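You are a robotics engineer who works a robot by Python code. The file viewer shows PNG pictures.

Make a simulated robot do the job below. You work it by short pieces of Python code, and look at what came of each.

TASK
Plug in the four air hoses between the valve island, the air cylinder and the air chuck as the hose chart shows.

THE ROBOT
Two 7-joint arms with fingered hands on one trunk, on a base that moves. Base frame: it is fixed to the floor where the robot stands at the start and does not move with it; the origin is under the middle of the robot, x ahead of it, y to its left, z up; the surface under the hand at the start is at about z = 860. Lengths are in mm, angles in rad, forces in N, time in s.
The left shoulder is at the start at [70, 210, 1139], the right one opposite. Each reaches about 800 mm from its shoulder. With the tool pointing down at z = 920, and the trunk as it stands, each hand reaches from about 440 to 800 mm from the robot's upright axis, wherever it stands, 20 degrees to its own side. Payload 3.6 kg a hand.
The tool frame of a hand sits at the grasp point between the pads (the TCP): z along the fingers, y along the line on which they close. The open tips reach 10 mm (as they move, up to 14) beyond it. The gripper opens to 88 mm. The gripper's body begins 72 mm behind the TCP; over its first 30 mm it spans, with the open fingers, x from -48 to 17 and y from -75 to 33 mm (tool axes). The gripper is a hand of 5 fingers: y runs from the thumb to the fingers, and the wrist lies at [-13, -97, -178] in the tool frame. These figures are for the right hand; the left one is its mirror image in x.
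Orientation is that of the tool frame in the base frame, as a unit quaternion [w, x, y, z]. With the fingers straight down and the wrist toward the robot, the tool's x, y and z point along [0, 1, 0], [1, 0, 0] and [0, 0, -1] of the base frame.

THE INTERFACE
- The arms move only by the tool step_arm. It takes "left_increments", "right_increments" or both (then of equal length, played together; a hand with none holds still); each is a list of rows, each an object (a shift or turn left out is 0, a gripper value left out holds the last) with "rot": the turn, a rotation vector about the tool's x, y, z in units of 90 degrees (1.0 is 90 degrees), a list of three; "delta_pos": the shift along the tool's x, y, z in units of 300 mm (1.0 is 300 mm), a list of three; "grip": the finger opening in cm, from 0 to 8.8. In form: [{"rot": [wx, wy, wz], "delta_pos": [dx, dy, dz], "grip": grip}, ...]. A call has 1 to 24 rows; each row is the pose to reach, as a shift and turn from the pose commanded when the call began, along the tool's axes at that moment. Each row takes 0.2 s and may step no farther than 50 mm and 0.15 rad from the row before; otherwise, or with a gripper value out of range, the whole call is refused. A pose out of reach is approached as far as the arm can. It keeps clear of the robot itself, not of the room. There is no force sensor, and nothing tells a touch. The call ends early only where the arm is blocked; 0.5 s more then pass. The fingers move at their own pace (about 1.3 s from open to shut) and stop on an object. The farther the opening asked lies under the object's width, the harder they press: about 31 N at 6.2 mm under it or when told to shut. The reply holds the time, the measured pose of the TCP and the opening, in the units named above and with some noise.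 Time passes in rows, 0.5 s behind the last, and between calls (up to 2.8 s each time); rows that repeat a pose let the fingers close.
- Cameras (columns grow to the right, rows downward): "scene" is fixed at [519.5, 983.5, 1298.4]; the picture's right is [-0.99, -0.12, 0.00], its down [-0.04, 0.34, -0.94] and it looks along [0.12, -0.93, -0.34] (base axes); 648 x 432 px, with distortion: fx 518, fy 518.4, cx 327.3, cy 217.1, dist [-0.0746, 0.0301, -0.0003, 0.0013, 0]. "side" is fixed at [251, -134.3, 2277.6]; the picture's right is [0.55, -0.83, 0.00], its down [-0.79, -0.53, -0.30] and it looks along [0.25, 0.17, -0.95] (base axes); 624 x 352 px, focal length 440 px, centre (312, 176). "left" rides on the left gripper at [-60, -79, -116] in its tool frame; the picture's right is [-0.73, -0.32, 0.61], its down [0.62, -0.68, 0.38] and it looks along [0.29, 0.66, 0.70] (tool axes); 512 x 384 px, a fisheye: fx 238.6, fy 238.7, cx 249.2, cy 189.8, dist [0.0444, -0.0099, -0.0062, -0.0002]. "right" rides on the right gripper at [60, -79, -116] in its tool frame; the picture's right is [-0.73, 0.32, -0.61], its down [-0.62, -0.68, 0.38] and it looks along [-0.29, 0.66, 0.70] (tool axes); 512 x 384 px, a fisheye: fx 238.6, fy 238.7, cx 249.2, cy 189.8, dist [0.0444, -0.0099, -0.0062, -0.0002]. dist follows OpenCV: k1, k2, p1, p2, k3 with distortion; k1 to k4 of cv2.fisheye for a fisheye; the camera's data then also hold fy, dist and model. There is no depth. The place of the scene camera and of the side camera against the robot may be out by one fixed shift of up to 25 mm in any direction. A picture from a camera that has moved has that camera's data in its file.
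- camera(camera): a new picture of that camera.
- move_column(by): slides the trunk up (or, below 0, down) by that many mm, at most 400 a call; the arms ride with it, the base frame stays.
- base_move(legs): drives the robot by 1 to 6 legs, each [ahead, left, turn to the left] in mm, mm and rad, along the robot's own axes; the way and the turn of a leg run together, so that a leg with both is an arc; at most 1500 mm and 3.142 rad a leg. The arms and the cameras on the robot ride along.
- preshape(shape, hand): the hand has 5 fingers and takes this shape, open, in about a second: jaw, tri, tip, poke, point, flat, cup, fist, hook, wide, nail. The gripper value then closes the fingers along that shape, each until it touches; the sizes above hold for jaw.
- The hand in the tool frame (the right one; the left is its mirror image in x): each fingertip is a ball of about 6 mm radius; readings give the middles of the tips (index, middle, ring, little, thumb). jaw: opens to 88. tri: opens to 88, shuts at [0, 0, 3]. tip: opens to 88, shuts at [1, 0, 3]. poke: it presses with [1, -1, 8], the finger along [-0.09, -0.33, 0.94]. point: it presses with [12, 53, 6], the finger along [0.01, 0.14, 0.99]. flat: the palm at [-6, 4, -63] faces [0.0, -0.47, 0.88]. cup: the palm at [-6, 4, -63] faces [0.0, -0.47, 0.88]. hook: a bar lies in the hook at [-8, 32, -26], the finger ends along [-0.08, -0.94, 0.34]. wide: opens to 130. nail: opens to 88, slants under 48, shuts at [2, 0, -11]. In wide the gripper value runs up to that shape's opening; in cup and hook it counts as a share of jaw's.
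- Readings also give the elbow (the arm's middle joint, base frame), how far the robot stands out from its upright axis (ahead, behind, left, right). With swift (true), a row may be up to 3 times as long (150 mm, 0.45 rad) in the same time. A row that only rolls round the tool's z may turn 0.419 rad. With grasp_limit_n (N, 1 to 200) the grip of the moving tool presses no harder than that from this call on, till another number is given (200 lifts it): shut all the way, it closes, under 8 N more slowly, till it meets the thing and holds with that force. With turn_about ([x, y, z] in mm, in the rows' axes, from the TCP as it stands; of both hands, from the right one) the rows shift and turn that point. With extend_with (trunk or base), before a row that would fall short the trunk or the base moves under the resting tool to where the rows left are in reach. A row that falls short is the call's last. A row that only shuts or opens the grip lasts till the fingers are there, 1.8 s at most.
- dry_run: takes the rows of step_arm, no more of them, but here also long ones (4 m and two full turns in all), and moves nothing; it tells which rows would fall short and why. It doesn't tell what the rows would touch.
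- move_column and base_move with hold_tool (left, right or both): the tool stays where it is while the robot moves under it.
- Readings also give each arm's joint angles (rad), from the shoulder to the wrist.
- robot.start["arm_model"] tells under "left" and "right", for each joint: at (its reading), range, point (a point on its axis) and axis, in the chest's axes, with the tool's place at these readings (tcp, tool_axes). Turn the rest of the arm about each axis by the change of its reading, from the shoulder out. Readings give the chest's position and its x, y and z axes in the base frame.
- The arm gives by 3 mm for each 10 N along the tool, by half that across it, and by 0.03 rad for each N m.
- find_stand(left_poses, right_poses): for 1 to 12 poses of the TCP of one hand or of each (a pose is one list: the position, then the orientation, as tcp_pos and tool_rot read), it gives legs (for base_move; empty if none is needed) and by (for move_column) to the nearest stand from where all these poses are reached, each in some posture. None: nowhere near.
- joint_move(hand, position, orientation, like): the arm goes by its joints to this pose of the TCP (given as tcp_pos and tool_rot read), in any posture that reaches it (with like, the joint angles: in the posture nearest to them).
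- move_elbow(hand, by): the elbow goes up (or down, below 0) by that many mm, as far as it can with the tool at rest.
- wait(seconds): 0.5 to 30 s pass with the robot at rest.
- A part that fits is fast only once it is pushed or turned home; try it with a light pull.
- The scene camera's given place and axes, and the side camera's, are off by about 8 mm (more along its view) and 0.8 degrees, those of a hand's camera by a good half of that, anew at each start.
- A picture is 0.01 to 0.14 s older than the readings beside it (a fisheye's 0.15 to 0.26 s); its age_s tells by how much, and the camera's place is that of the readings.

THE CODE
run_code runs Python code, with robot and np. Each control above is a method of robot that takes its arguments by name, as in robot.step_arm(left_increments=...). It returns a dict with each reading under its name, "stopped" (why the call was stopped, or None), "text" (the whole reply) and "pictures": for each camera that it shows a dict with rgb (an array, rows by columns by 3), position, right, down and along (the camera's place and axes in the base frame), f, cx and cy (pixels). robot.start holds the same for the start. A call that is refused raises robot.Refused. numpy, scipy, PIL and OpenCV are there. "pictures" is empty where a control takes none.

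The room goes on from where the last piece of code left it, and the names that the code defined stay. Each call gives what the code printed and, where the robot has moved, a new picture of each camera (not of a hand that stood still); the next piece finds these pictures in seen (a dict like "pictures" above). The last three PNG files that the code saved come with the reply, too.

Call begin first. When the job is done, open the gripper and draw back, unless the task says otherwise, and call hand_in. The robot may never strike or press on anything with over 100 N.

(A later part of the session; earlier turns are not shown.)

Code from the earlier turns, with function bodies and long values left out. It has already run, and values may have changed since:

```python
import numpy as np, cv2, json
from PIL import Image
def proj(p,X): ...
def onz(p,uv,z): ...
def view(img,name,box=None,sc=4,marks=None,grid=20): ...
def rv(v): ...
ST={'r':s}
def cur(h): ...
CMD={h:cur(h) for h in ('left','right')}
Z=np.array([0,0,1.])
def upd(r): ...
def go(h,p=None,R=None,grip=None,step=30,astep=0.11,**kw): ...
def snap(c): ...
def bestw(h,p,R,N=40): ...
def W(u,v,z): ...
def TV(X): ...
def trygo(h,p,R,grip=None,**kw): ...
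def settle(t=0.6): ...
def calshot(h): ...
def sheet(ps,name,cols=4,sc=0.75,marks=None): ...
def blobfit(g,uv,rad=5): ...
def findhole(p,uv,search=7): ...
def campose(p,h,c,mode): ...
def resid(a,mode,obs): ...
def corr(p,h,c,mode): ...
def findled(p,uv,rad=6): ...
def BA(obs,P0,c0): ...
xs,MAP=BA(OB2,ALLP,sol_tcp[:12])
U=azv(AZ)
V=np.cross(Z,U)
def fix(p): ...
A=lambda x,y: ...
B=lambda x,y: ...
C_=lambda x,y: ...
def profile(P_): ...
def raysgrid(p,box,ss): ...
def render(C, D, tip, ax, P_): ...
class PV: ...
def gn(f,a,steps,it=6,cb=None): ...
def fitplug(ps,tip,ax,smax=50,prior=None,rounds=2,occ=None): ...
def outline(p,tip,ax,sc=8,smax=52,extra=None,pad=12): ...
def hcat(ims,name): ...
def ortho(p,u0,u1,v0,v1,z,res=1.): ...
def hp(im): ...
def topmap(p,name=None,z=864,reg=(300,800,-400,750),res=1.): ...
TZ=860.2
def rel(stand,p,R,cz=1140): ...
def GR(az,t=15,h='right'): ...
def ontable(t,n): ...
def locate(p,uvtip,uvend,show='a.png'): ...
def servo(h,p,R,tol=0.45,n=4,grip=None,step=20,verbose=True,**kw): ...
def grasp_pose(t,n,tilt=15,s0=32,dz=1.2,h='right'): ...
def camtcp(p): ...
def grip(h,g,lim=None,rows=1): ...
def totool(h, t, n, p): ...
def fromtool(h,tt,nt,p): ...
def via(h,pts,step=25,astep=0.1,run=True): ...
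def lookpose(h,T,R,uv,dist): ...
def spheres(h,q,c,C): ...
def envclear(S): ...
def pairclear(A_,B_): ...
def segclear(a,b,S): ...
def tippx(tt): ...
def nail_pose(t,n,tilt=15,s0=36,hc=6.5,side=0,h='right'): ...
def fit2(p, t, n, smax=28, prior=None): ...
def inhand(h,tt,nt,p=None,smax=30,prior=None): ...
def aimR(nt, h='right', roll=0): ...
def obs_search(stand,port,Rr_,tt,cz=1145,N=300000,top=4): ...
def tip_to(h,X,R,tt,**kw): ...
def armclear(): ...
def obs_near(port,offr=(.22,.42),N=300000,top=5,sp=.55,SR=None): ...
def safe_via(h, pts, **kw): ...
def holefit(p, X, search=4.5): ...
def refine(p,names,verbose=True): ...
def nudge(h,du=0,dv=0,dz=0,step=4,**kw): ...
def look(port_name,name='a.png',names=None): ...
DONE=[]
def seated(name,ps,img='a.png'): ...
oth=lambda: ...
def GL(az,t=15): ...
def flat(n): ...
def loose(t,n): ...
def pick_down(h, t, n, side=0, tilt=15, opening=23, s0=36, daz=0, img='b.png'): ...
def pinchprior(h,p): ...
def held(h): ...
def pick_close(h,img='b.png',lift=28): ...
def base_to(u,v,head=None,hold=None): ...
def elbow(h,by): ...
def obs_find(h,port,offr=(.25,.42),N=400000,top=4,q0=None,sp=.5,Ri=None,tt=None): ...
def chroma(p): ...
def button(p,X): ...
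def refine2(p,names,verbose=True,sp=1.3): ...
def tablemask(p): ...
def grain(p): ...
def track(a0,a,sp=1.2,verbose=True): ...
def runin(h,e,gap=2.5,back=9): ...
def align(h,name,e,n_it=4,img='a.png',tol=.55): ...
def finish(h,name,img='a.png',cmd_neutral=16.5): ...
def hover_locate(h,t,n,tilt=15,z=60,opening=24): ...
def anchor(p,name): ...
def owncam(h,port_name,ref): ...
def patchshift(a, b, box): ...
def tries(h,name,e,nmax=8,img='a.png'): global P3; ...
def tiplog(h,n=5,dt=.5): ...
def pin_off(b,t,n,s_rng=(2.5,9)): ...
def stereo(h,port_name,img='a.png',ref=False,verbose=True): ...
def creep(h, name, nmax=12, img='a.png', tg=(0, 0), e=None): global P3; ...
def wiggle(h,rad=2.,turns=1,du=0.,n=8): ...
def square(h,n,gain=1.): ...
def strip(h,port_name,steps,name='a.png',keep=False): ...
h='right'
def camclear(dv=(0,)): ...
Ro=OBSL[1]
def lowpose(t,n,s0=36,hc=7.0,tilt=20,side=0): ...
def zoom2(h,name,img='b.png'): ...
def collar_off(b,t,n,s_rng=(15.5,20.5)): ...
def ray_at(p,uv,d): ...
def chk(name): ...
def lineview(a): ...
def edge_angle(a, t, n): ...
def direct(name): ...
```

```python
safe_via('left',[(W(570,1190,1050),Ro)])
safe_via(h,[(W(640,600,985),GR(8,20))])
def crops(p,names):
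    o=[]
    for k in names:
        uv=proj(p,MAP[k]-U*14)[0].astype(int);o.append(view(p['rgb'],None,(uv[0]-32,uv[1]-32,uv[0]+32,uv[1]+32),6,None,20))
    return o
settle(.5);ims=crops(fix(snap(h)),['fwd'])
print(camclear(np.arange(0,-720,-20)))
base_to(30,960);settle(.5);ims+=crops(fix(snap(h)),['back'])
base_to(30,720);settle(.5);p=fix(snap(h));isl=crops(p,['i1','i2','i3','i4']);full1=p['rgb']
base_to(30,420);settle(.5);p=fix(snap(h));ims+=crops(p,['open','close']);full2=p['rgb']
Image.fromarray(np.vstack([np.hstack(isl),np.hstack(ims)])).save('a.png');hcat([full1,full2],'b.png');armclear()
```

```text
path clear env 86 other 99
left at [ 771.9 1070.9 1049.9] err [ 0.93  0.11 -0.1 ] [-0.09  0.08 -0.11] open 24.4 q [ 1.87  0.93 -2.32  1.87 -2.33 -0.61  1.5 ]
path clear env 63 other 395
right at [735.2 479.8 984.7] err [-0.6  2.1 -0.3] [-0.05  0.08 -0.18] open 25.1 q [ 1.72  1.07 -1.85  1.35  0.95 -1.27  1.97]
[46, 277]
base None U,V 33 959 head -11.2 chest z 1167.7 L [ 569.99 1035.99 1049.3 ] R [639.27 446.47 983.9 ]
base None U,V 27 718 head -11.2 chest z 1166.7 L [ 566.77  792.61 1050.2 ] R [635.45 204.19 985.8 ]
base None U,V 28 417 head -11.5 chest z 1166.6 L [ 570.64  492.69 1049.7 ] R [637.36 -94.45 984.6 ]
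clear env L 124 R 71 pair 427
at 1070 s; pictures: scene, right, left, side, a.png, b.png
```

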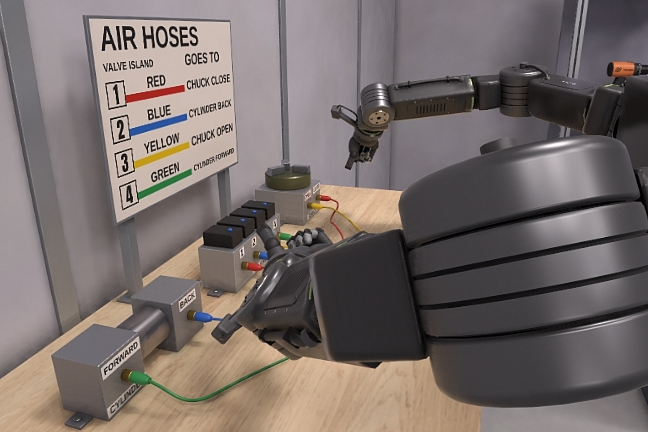

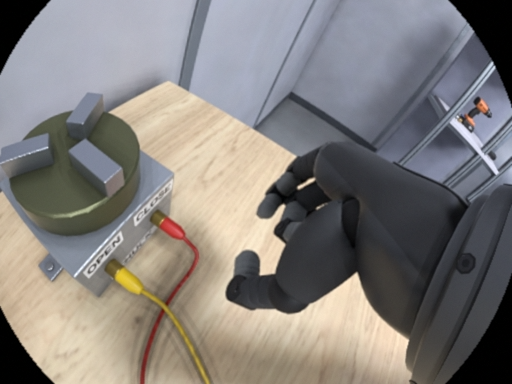

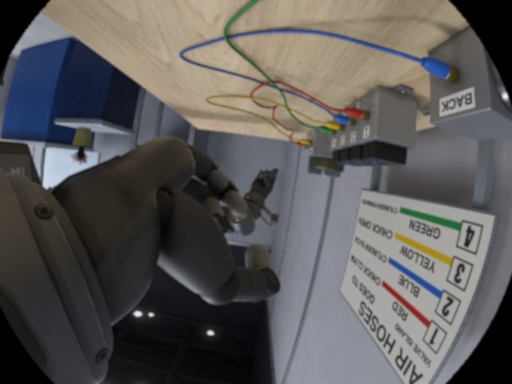

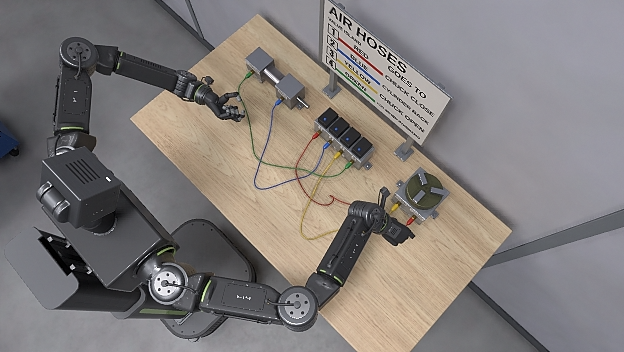

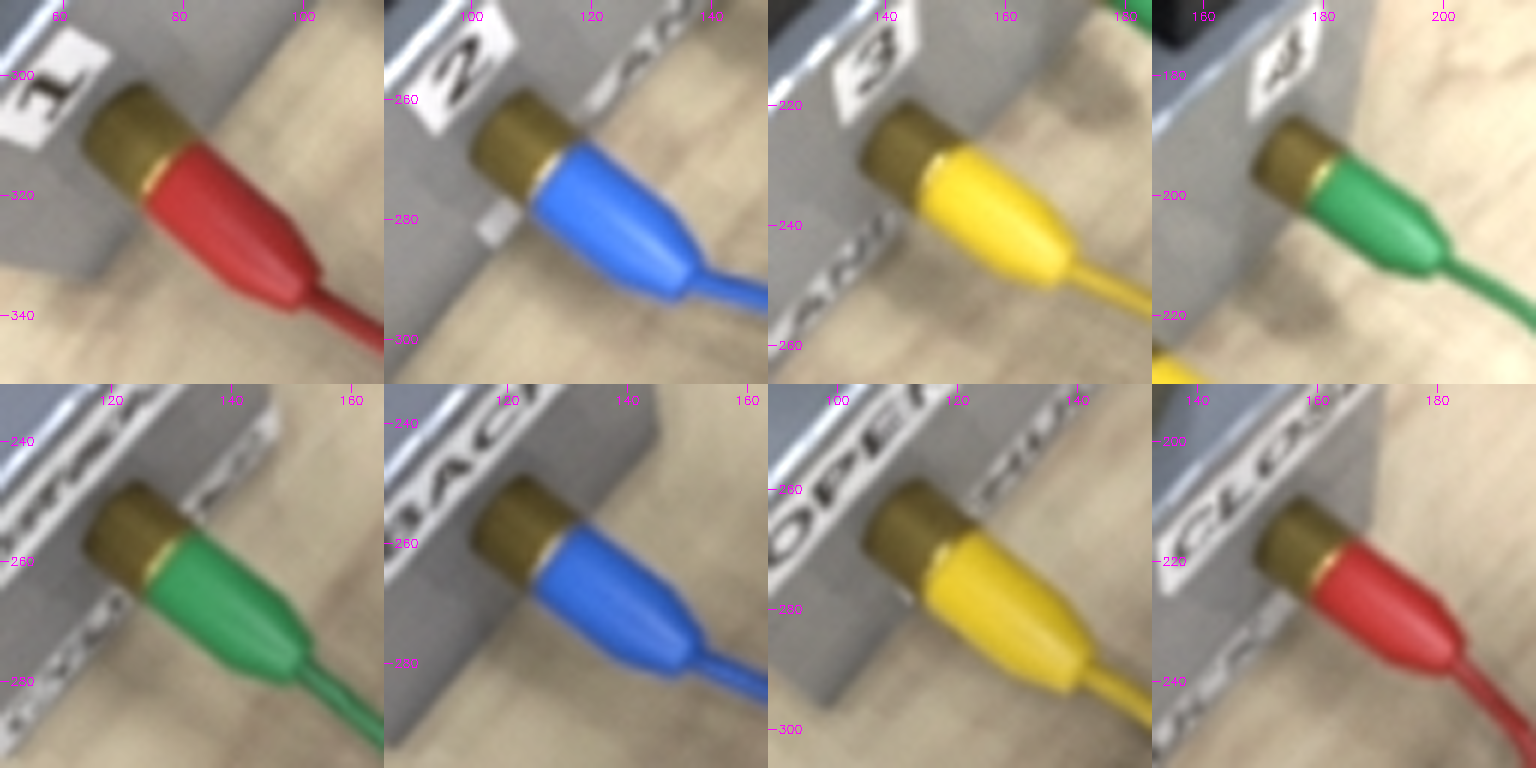

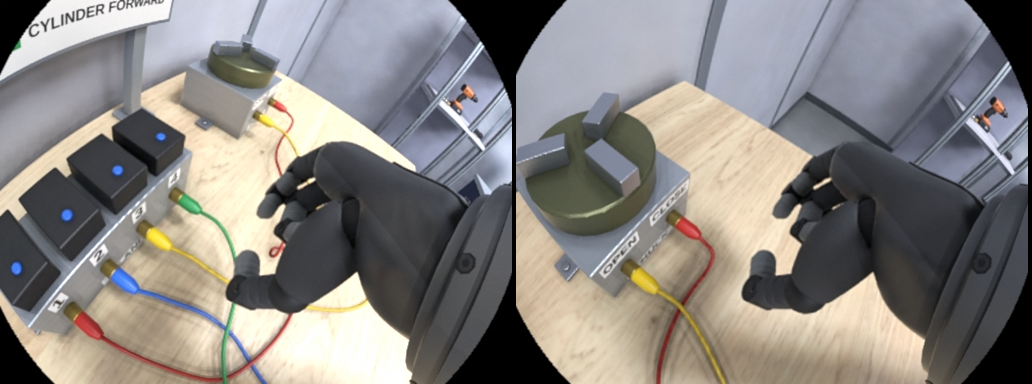

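```python
safe_via(h,[(W(590,0,980),GR(45,20)),(W(560,75,935),GR(70,20))]);settle(.5)
p=fix(snap(h));uv=proj(p,W(588,128,868))[0].astype(int);print(uv)
l=fix(snap('left'));ul=proj(l,W(588,128,868))[0].astype(int)
hcat([view(p['rgb'],None,(uv[0]-60,uv[1]-55,uv[0]+60,uv[1]+65),7,None,20),view(l['rgb'],None,(ul[0]-30,ul[1]-30,ul[0]+30,ul[1]+30),12,None,20)],'a.png')
```

```text
path clear env 71 other 329
right at [565.2 -27.  936. ] err [ 0.75 -2.04  1.  ] [ 0.05  0.23 -0.01] open 25.1 q [ 1.61  1.34 -1.83  1.92  1.04 -0.76  1.27]
[163 231]
at 1074 s; pictures: scene, right, side, a.png
```

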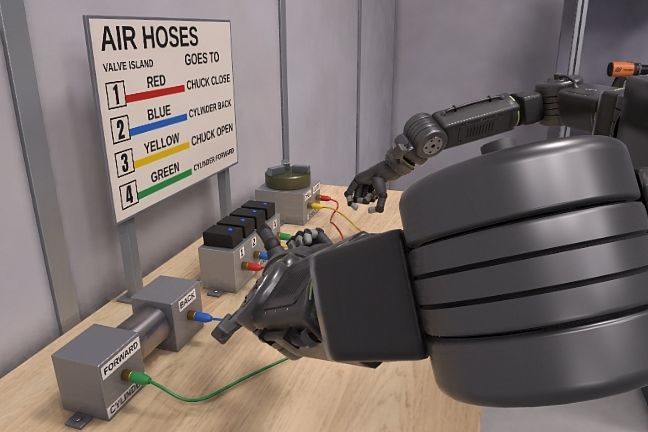

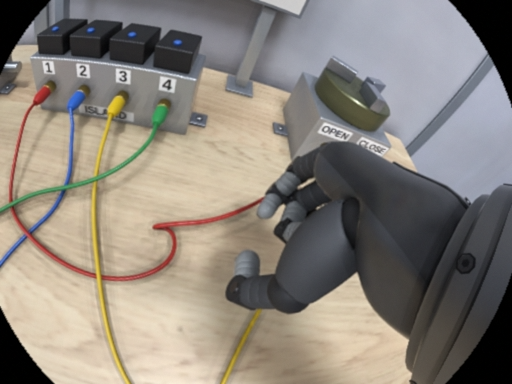

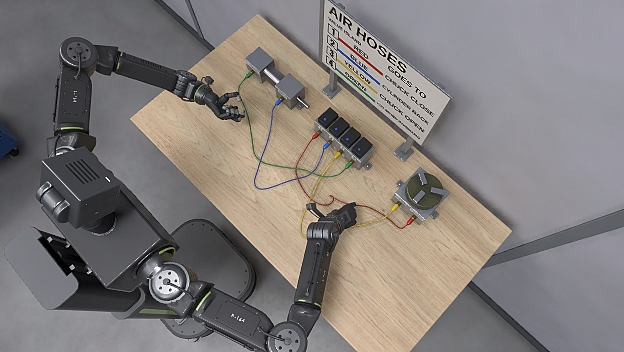

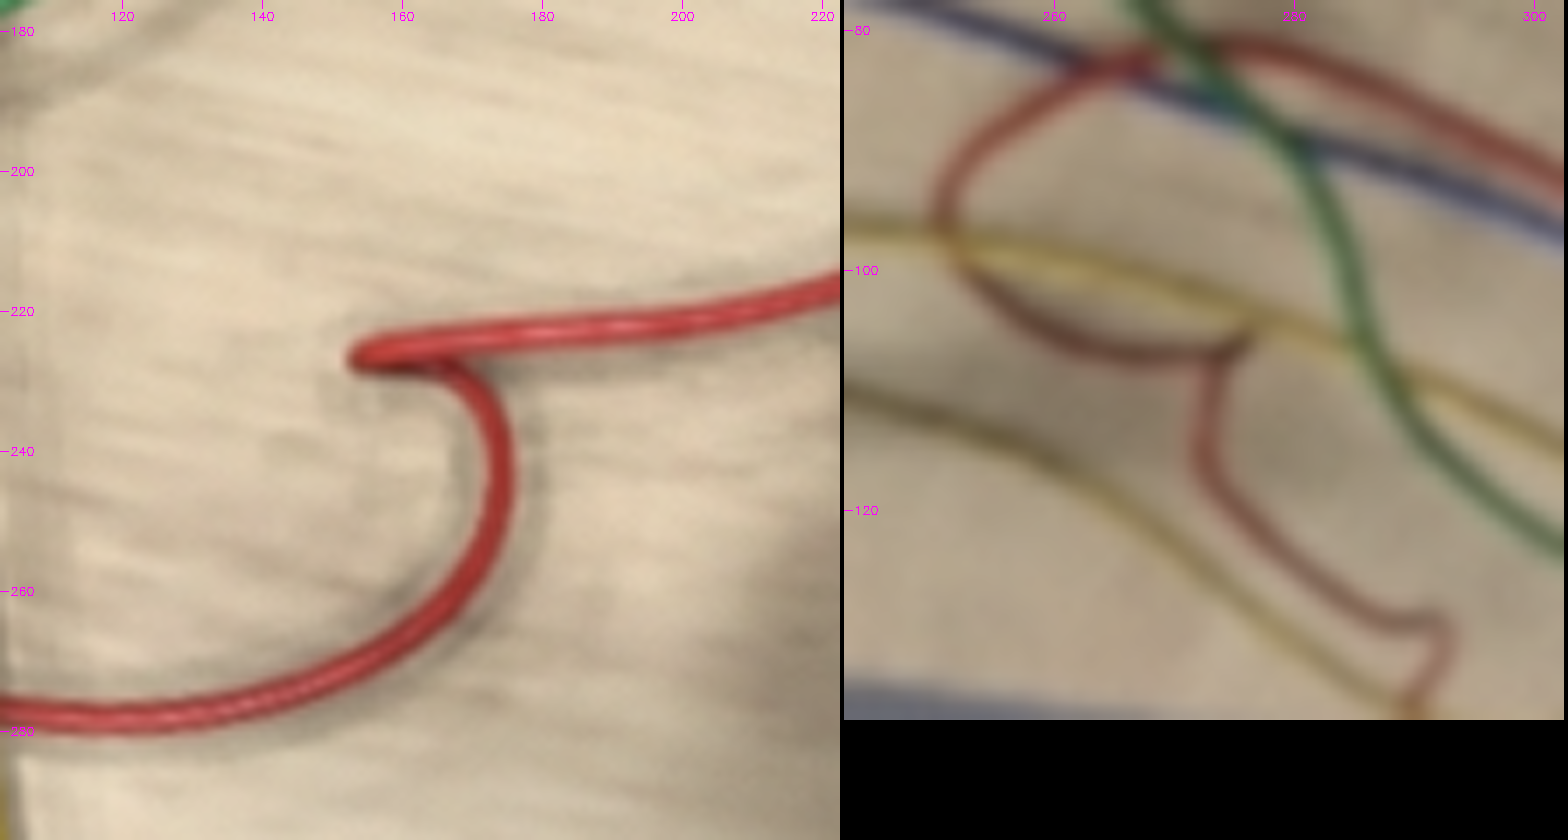

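```python
for uv in [(176,243),(165,263),(140,276),(120,279),(163,229)]: print(uv,TV(onz(p,uv,TZ+2.5)))
for uv in [(97,250),(102,300),(112,350),(128,382),(258,315),(228,378)]: print('yellow',TV(onz(p,uv,TZ+2.5)))
go(h,CMD[h][0]+Z*30,step=15,verbose=False)
r=upd(robot.preshape(shape='point',hand='right'));print(r['right_fingertips'])
RP=rv(V*np.radians(12))@GR(80,10);PT=np.array([12,53,6.])
F=onz(p,(156,254),TZ+2.5);F[2]=TZ;print(TV(F),bestw(h,F-RP@PT,RP)[0],bestw(h,F-U*60-RP@PT,RP)[0])
via(h,[(F+Z*70-RP@PT,RP),(F+Z*30-RP@PT,RP)],step=12);settle(.5)
q=fix(snap(h));print([TV(cur(h)[0]+cur(h)[1]@np.array(x)) for x in ST['r']['right_fingertips']])
hcat([view(q['rgb'],None,(170,100,370,280),5,proj(q,[F,F+Z*30]),20)],'a.png')
```

```text
(176, 243) [581.47 115.19 862.7 ]
(165, 263) [561.41 121.94 862.7 ]
(140, 276) [546.38 140.86 862.7 ]
(120, 279) [540.57 156.81 862.7 ]
(163, 229) [592.77 128.99 862.7 ]
yellow [560.77 182.43 862.7 ]
yellow [520.36 168.08 862.7 ]
yellow [482.96 154.12 862.7 ]
yellow [460.07 139.87 862.7 ]
yellow [524.34  38.49 862.7 ]
yellow [470.23  64.   862.7 ]
[[11.8, 53.2, -1.1], [-8.1, -6.3, -45.9], [-20.9, -7.9, -47.4], [-31.5, -9.9, -50.6], [16.8, 27.9, -21.7]]
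[568.04 130.88 860.2 ] 0.5223635309319687 0.33318834159183286
right at [531.3  31.4 906.2] err [ 1.31 -3.07  0.94] [-0.03  0.18  0.1 ] open 0.1 q [ 1.59  1.21 -1.82  1.98  1.15 -1.02  1.12]
[array([570.82, 127.38, 896.76]), array([518.99, 109.86, 954.01]), array([515.06,  97.05, 956.41]), array([512.3 ,  86.59, 957.98]), array([549.31, 131.02, 926.02])]
at 1080 s; pictures: scene, right, side, a.png
```

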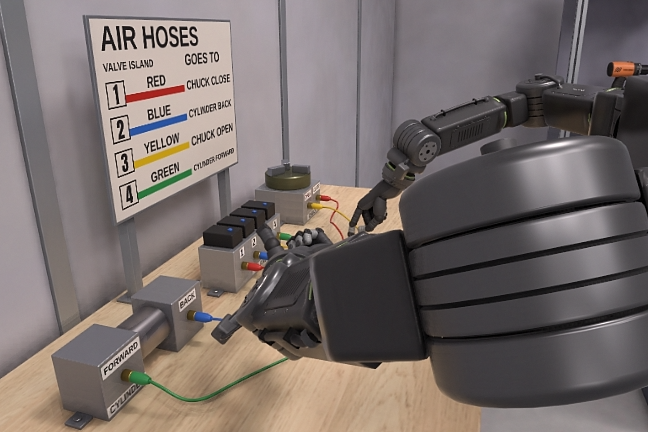

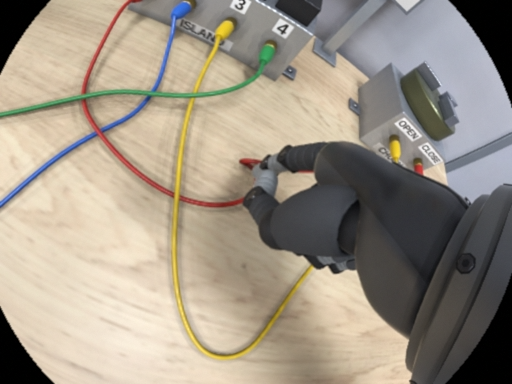

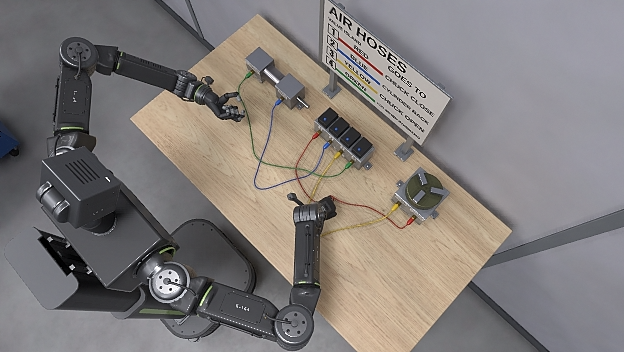

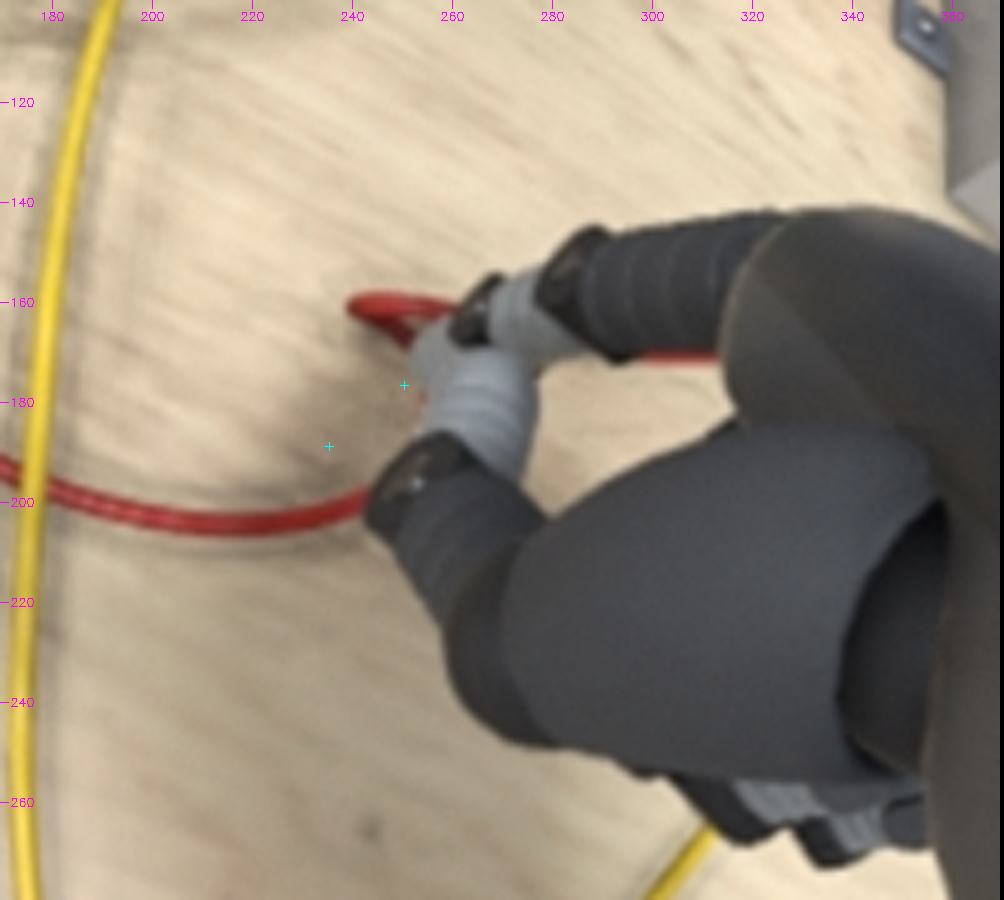

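```python
nudge(h,-3,8,0,step=4,verbose=False);nudge(h,0,0,-30.3,step=4)
nudge(h,-30,-2,0,step=4,verbose=False);q1=fix(snap(h));nudge(h,-25,-2,0,step=4);q2=fix(snap(h))
hcat([view(q['rgb'],None,(140,60,370,280),3.5,None,20) for q in (q1,q2)],'a.png')
topmap(snap('side'),'b.png')
```

```text
right at [529.2  40.7 875.5] err [ 0.76 -2.18  0.54] [-0.03  0.17  0.2 ] open 0.1 q [ 1.52  1.18 -1.84  1.98  1.06 -0.97  1.19]
right at [475.4  47.7 874.3] err [ 1.8  -0.94 -0.66] [-0.03  0.17  0.2 ] open 0.1 q [ 1.49  1.33 -1.84  2.18  0.97 -1.    1.25]
at 1087 s; pictures: scene, right, side, a.png, b.png
```

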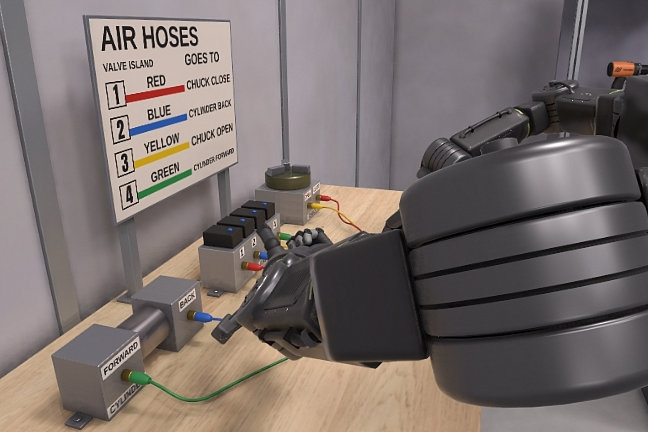

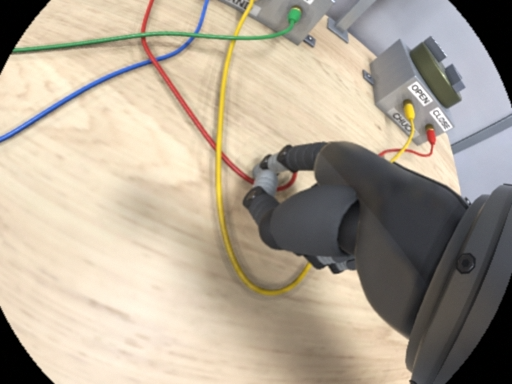

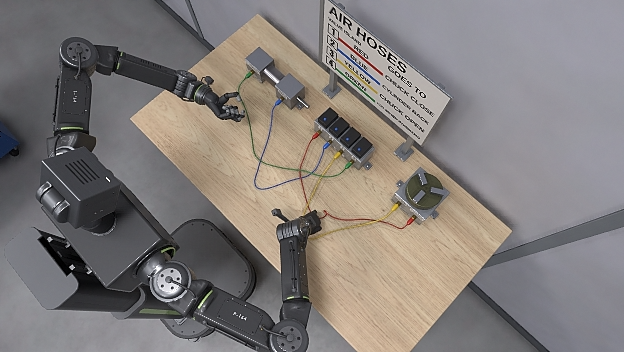

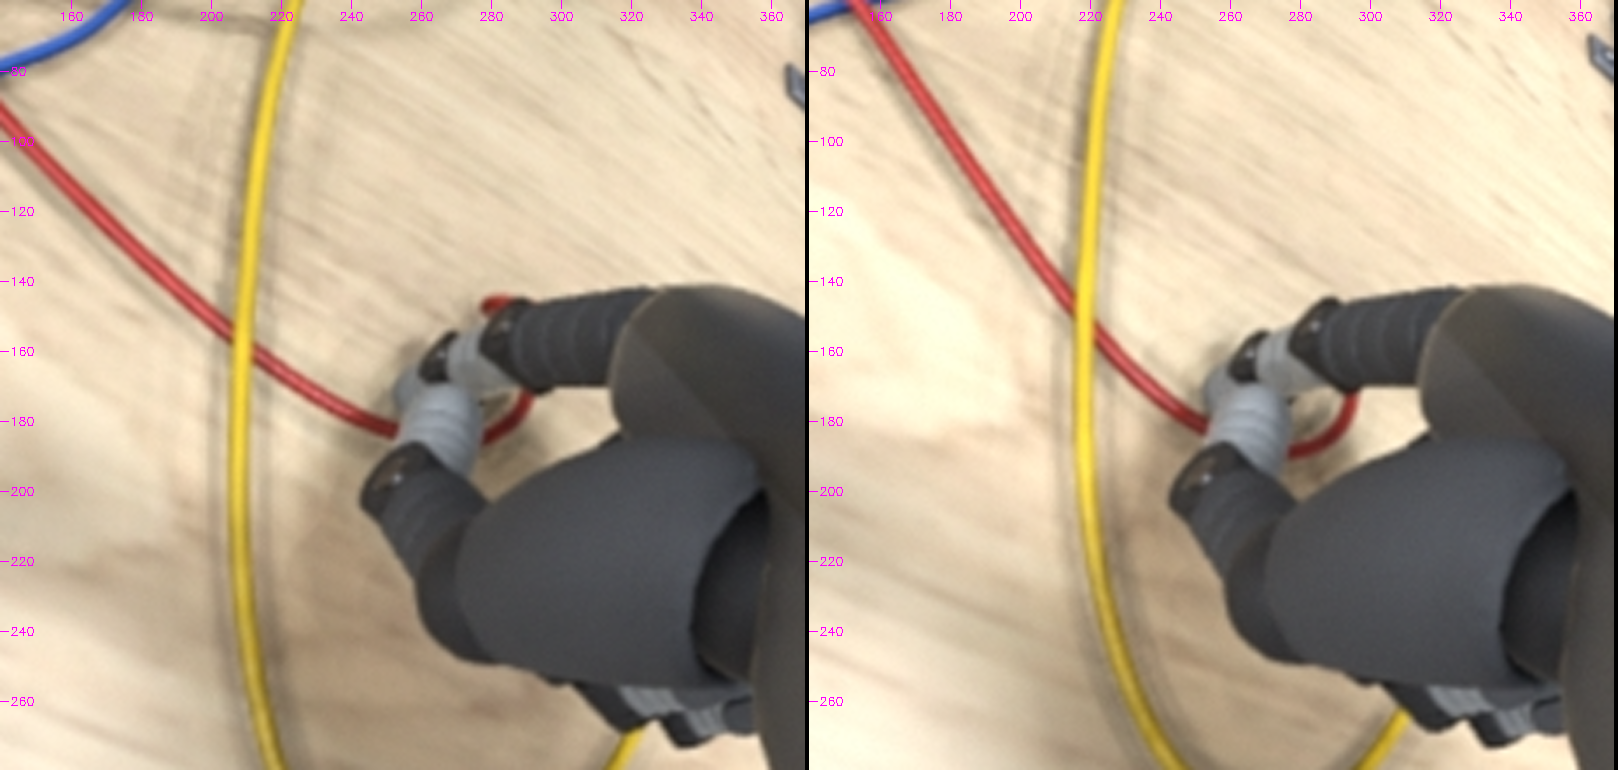

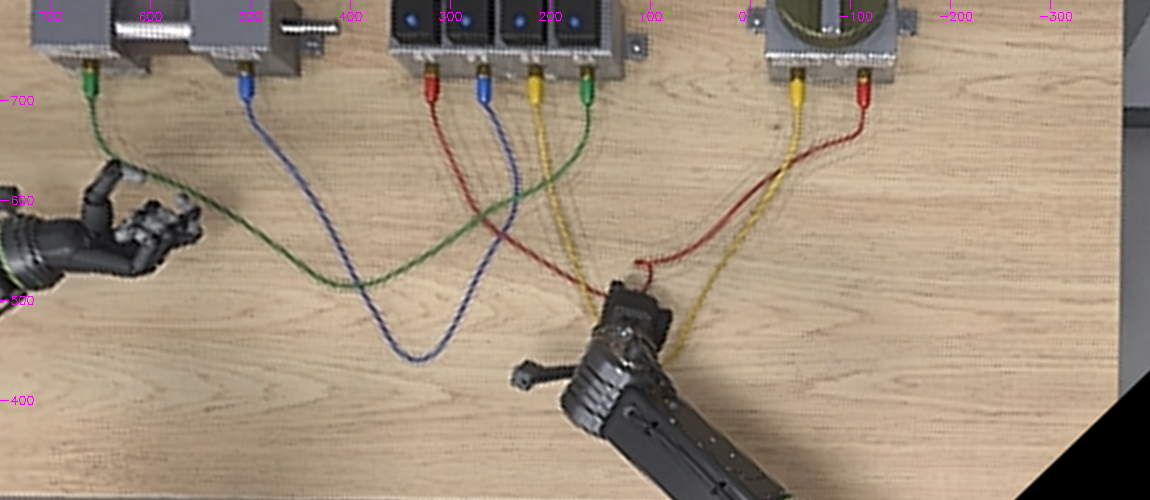

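```python
ims=[]
for k in range(2):
    nudge(h,-14,-4,0,step=3);s=snap('side');uv=proj(s,W(530,110,865))[0].astype(int)
    ims.append(view(s['rgb'],None,(uv[0]-45,uv[1]-45,uv[0]+95,uv[1]+35),6,None,20))
l=fix(snap('left'));ul=proj(l,W(520,110,868))[0].astype(int)
hcat(ims,'a.png');hcat([view(l['rgb'],None,(ul[0]-45,ul[1]-35,ul[0]+75,ul[1]+45),8,None,20)],'b.png')
```

```text
right at [459.3  46.7 876.4] err [ 0.18 -0.47  1.44] [-0.04  0.18  0.04] open 0.1 q [ 1.48  1.38 -1.83  2.23  0.95 -1.    1.25]
right at [445.4  43.7 874.8] err [ 0.77 -2.01 -0.16] [-0.03  0.17  0.2 ] open 0.1 q [ 1.47  1.43 -1.84  2.27  0.94 -1.    1.25]
at 1090 s; pictures: scene, right, side, a.png, b.png
```

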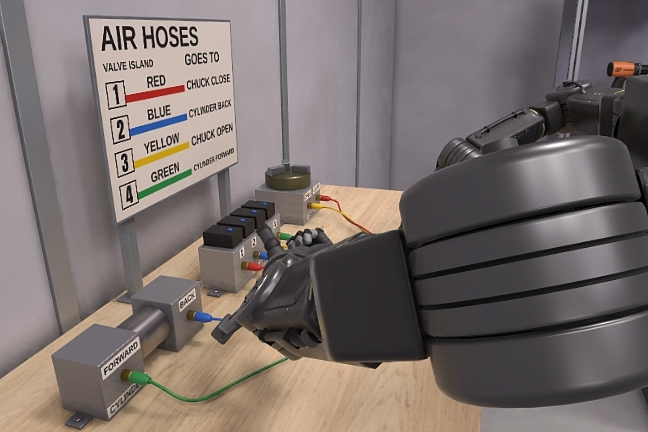

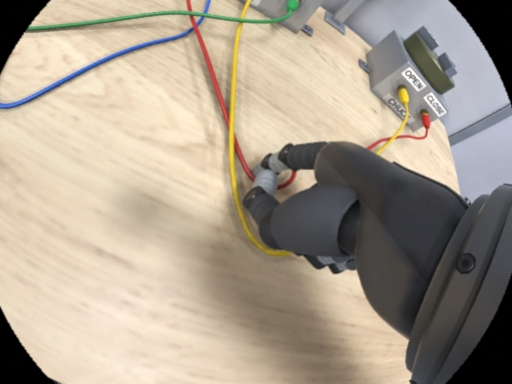

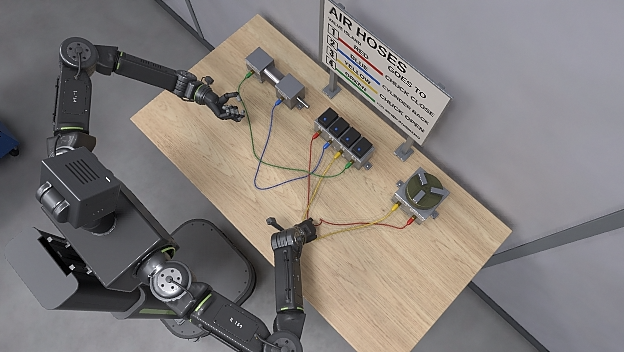

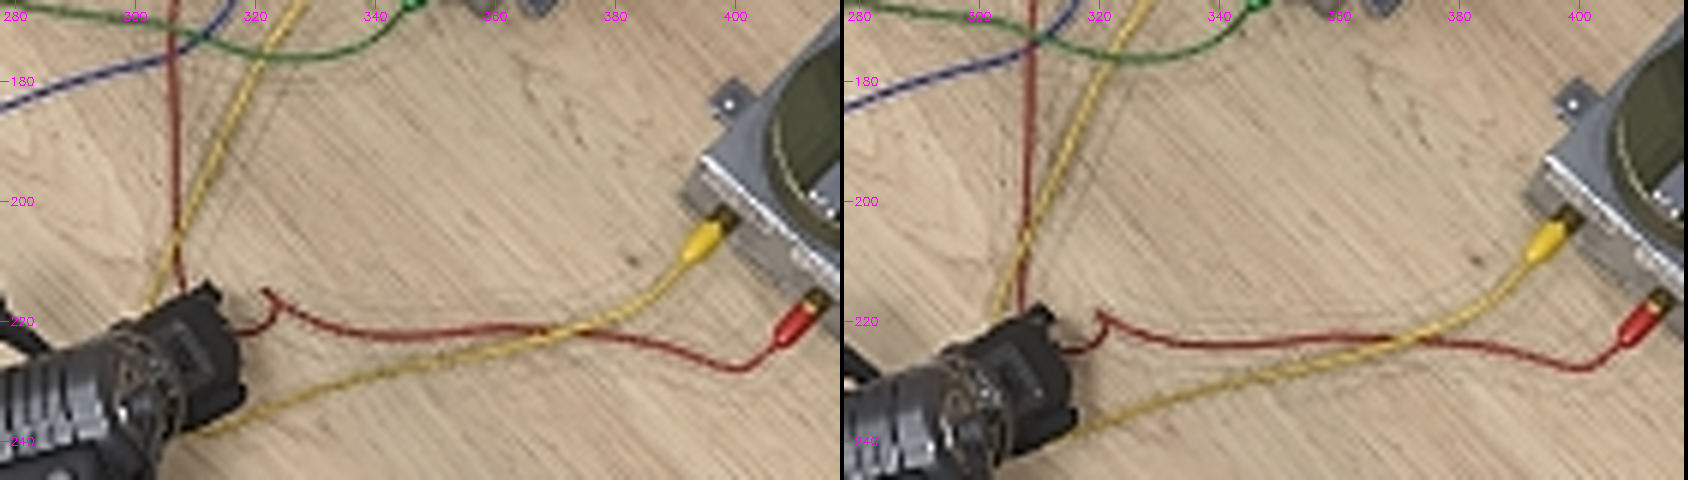

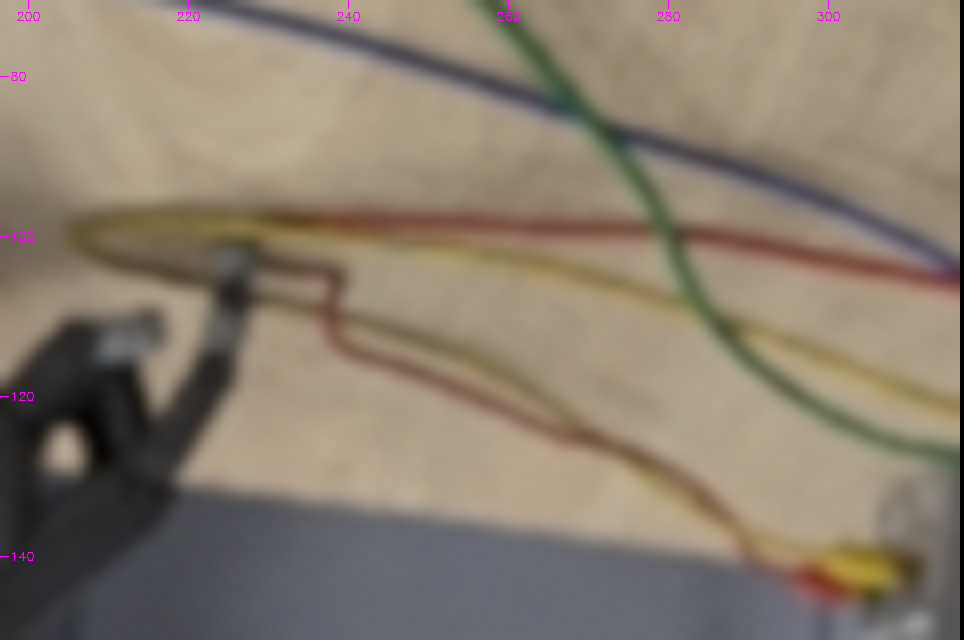

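```python
nudge(h,6,0,0,step=3,verbose=False);nudge(h,0,0,30,step=6,verbose=False);nudge(h,10,-60,45,step=15);settle(1)
q=fix(snap(h));uv=proj(q,W(505,105,868))[0].astype(int)
l=fix(snap('left'));ul=proj(l,W(510,110,868))[0].astype(int)
hcat([view(q['rgb'],None,(uv[0]-60,uv[1]-60,uv[0]+60,uv[1]+60),6,None,20),view(l['rgb'],None,(ul[0]-35,ul[1]-30,ul[0]+45,ul[1]+30),10,None,20)],'a.png')
```

```text
right at [451.1 -17.4 949.1] err [ 1.31 -1.23 -0.86] [-0.03  0.18  0.1 ] open 80.7 q [ 1.59  1.55 -1.68  2.17  1.27 -1.1   0.9 ]
at 1095 s; pictures: scene, right, side, a.png
```

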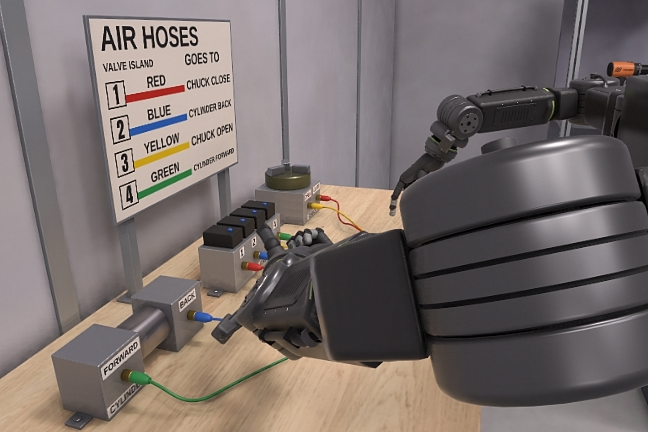

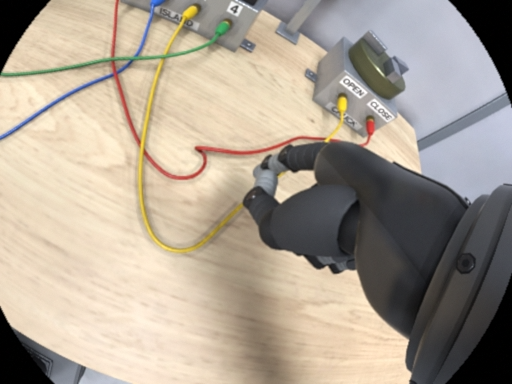

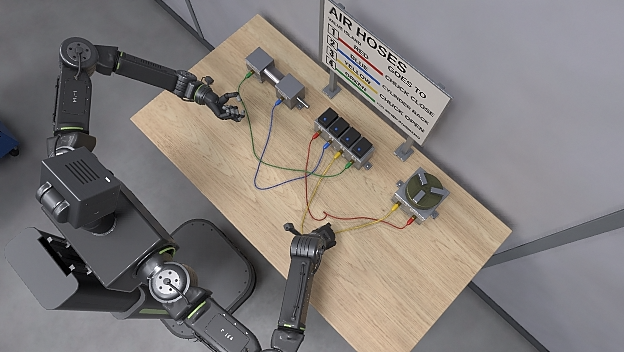

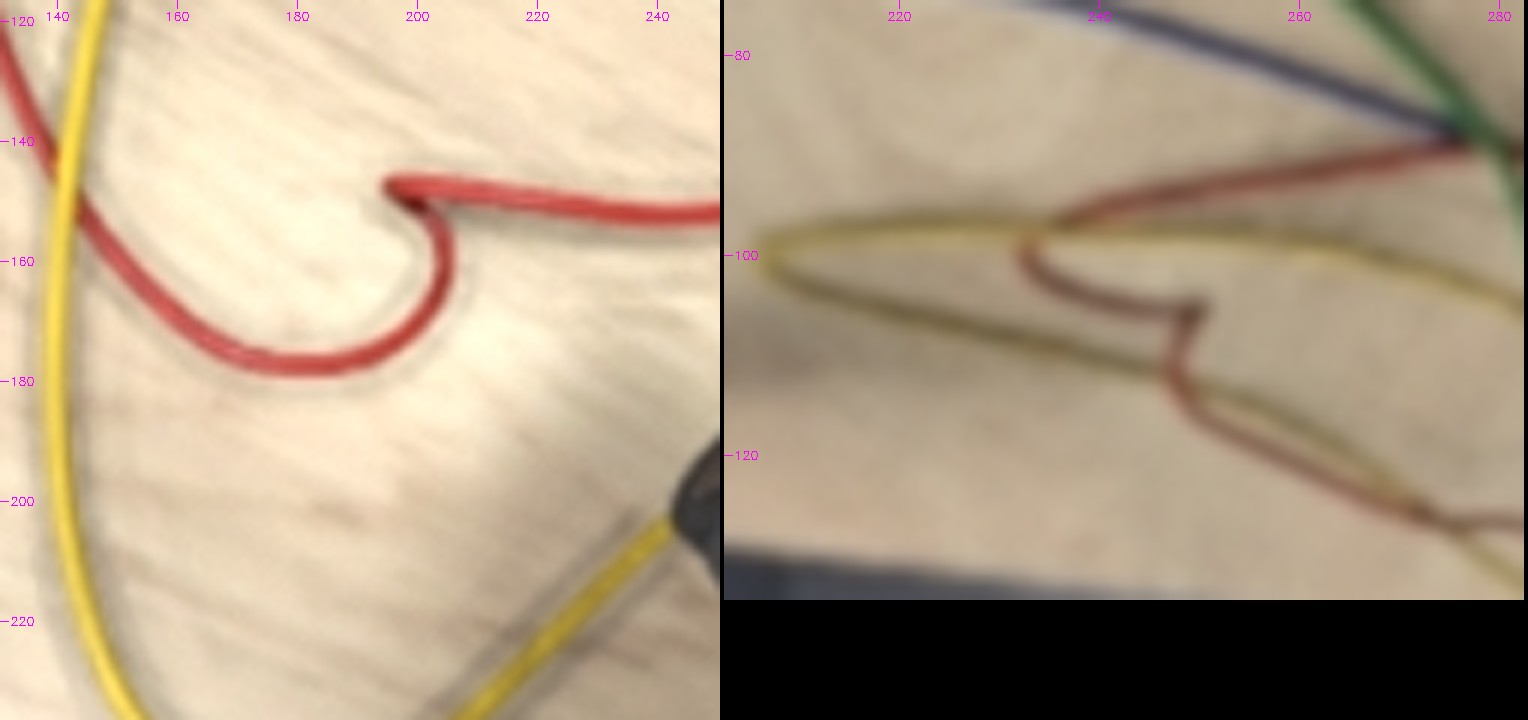

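```python
go(h,CMD[h][0]+Z*70,step=20,verbose=False)
r=upd(robot.preshape(shape='nail',hand='right'));grip(h,25,200,2)
safe_via(h,[(W(600,-40,1000),GR(40,20)),(W(640,-95,985),GR(10,20))]);settle(.5)
ims=crops(fix(snap(h)),['open','close'])
base_to(30,720);settle(.5);isl=crops(fix(snap(h)),['i1','i2','i3','i4'])
hcat(isl+ims,'a.png')
safe_via(h,[(W(540,240,1060),GR(50,20)),(W(450,290,1090),GR(85,20))])
safe_via('left',[(W(530,800,1100),Ro)])
for hh in('right','left'):
    r=upd(robot.preshape(shape='jaw',hand=hh));print(hh,r['stopped'],r[hh+'_opening'],TV(cur(hh)[0]))
armclear();print(camclear());settle(2)
topmap(snap('side'),'b.png')
```

```text
grip None 24.4 [[2.3, 18.5, -10.4], [-8.8, -3.7, -38.9], [1.3, -19.2, -12.2]] err [-0.07 -1.26  0.34]
path clear env 64 other 373
right at [ 614.  -207.1  984.9] err [ 0.79 -0.7  -0.1 ] [-0.07  0.19 -0.09] open 25.2 q [ 1.5   1.08 -1.52  1.35  0.84 -1.32  1.86]
base None U,V 29 720 head -10.3 chest z 1166.8 L [ 570.71  805.2  1048.6 ] R [652.54 217.62 983.7 ]
path clear env 73 other 438
right at [ 493.6  209.6 1091.1] err [-0.5   3.53  1.1 ] [-0.4  -0.18  0.11] open 25.3 q [ 1.64  1.78 -1.33  1.97  1.77 -1.14  0.4 ]
path clear env 143 other 470
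left at [ 661.5  695.2 1102.5] err [-1.31  1.24  2.5 ] [-0.25  0.28 -0.2 ] open 24.4 q [ 2.03  1.04 -2.33  2.08 -2.39 -0.5   1.6 ]
right None 80.7 [ 449.3   293.36 1091.  ]
left None 79.9 [ 528.41  800.87 1102.3 ]
clear env L 188 R 232 pair 471
[72, 669]
at 1114 s; pictures: scene, right, left, side, b.png
```

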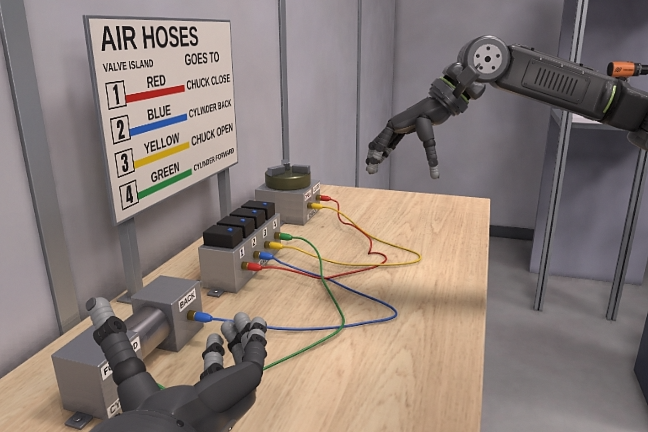

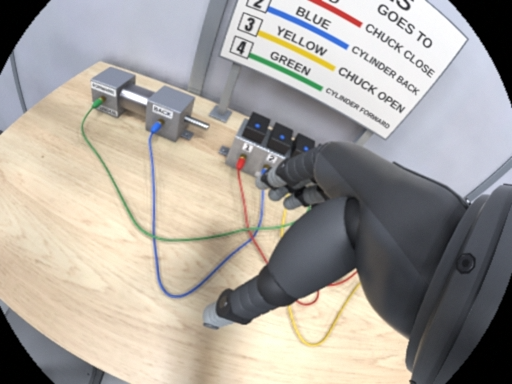

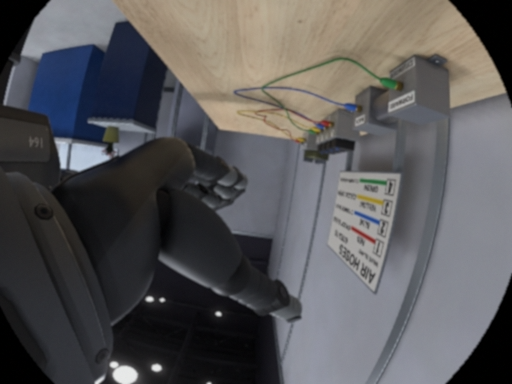

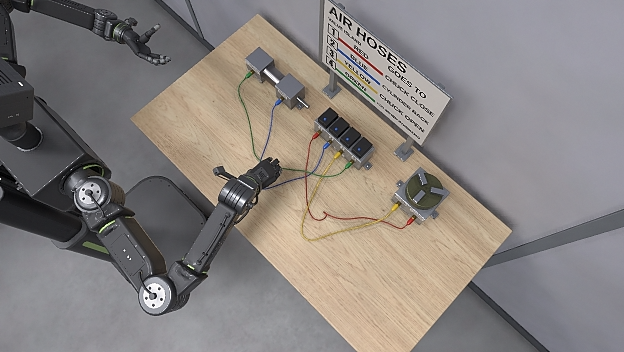

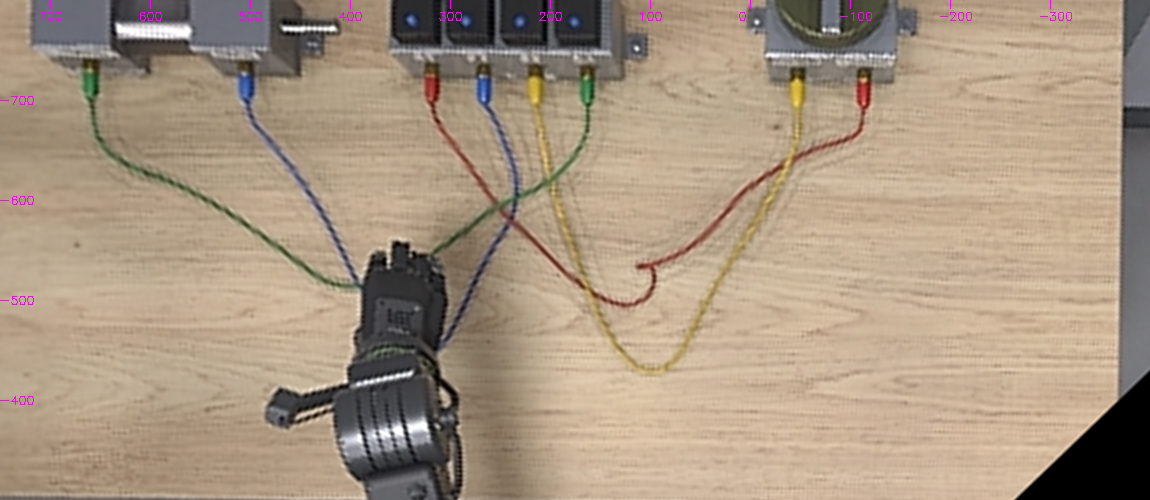

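```python
al=isl+ims
Image.fromarray(np.vstack([np.hstack(al[:3]),np.hstack(al[3:])])).save('c.png')
```

```text
at 1114 s; pictures: c.png
```

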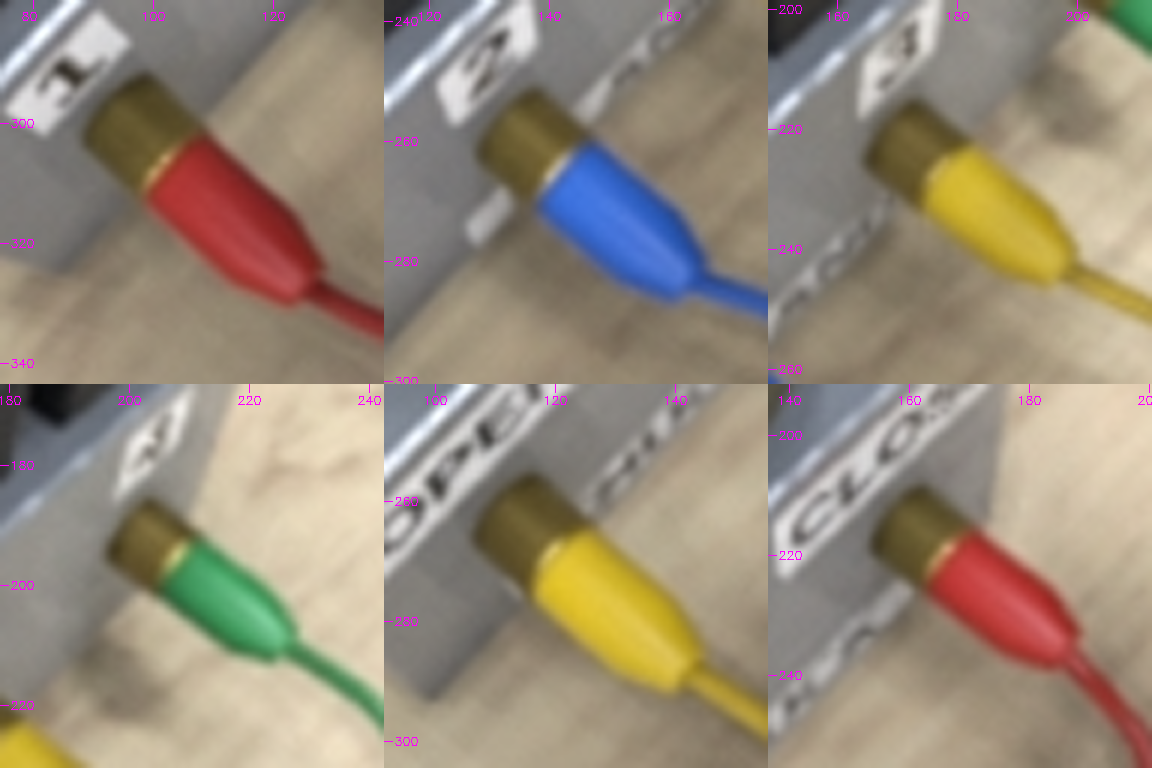

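Request:
hand_in()

```text
Handed in.
```

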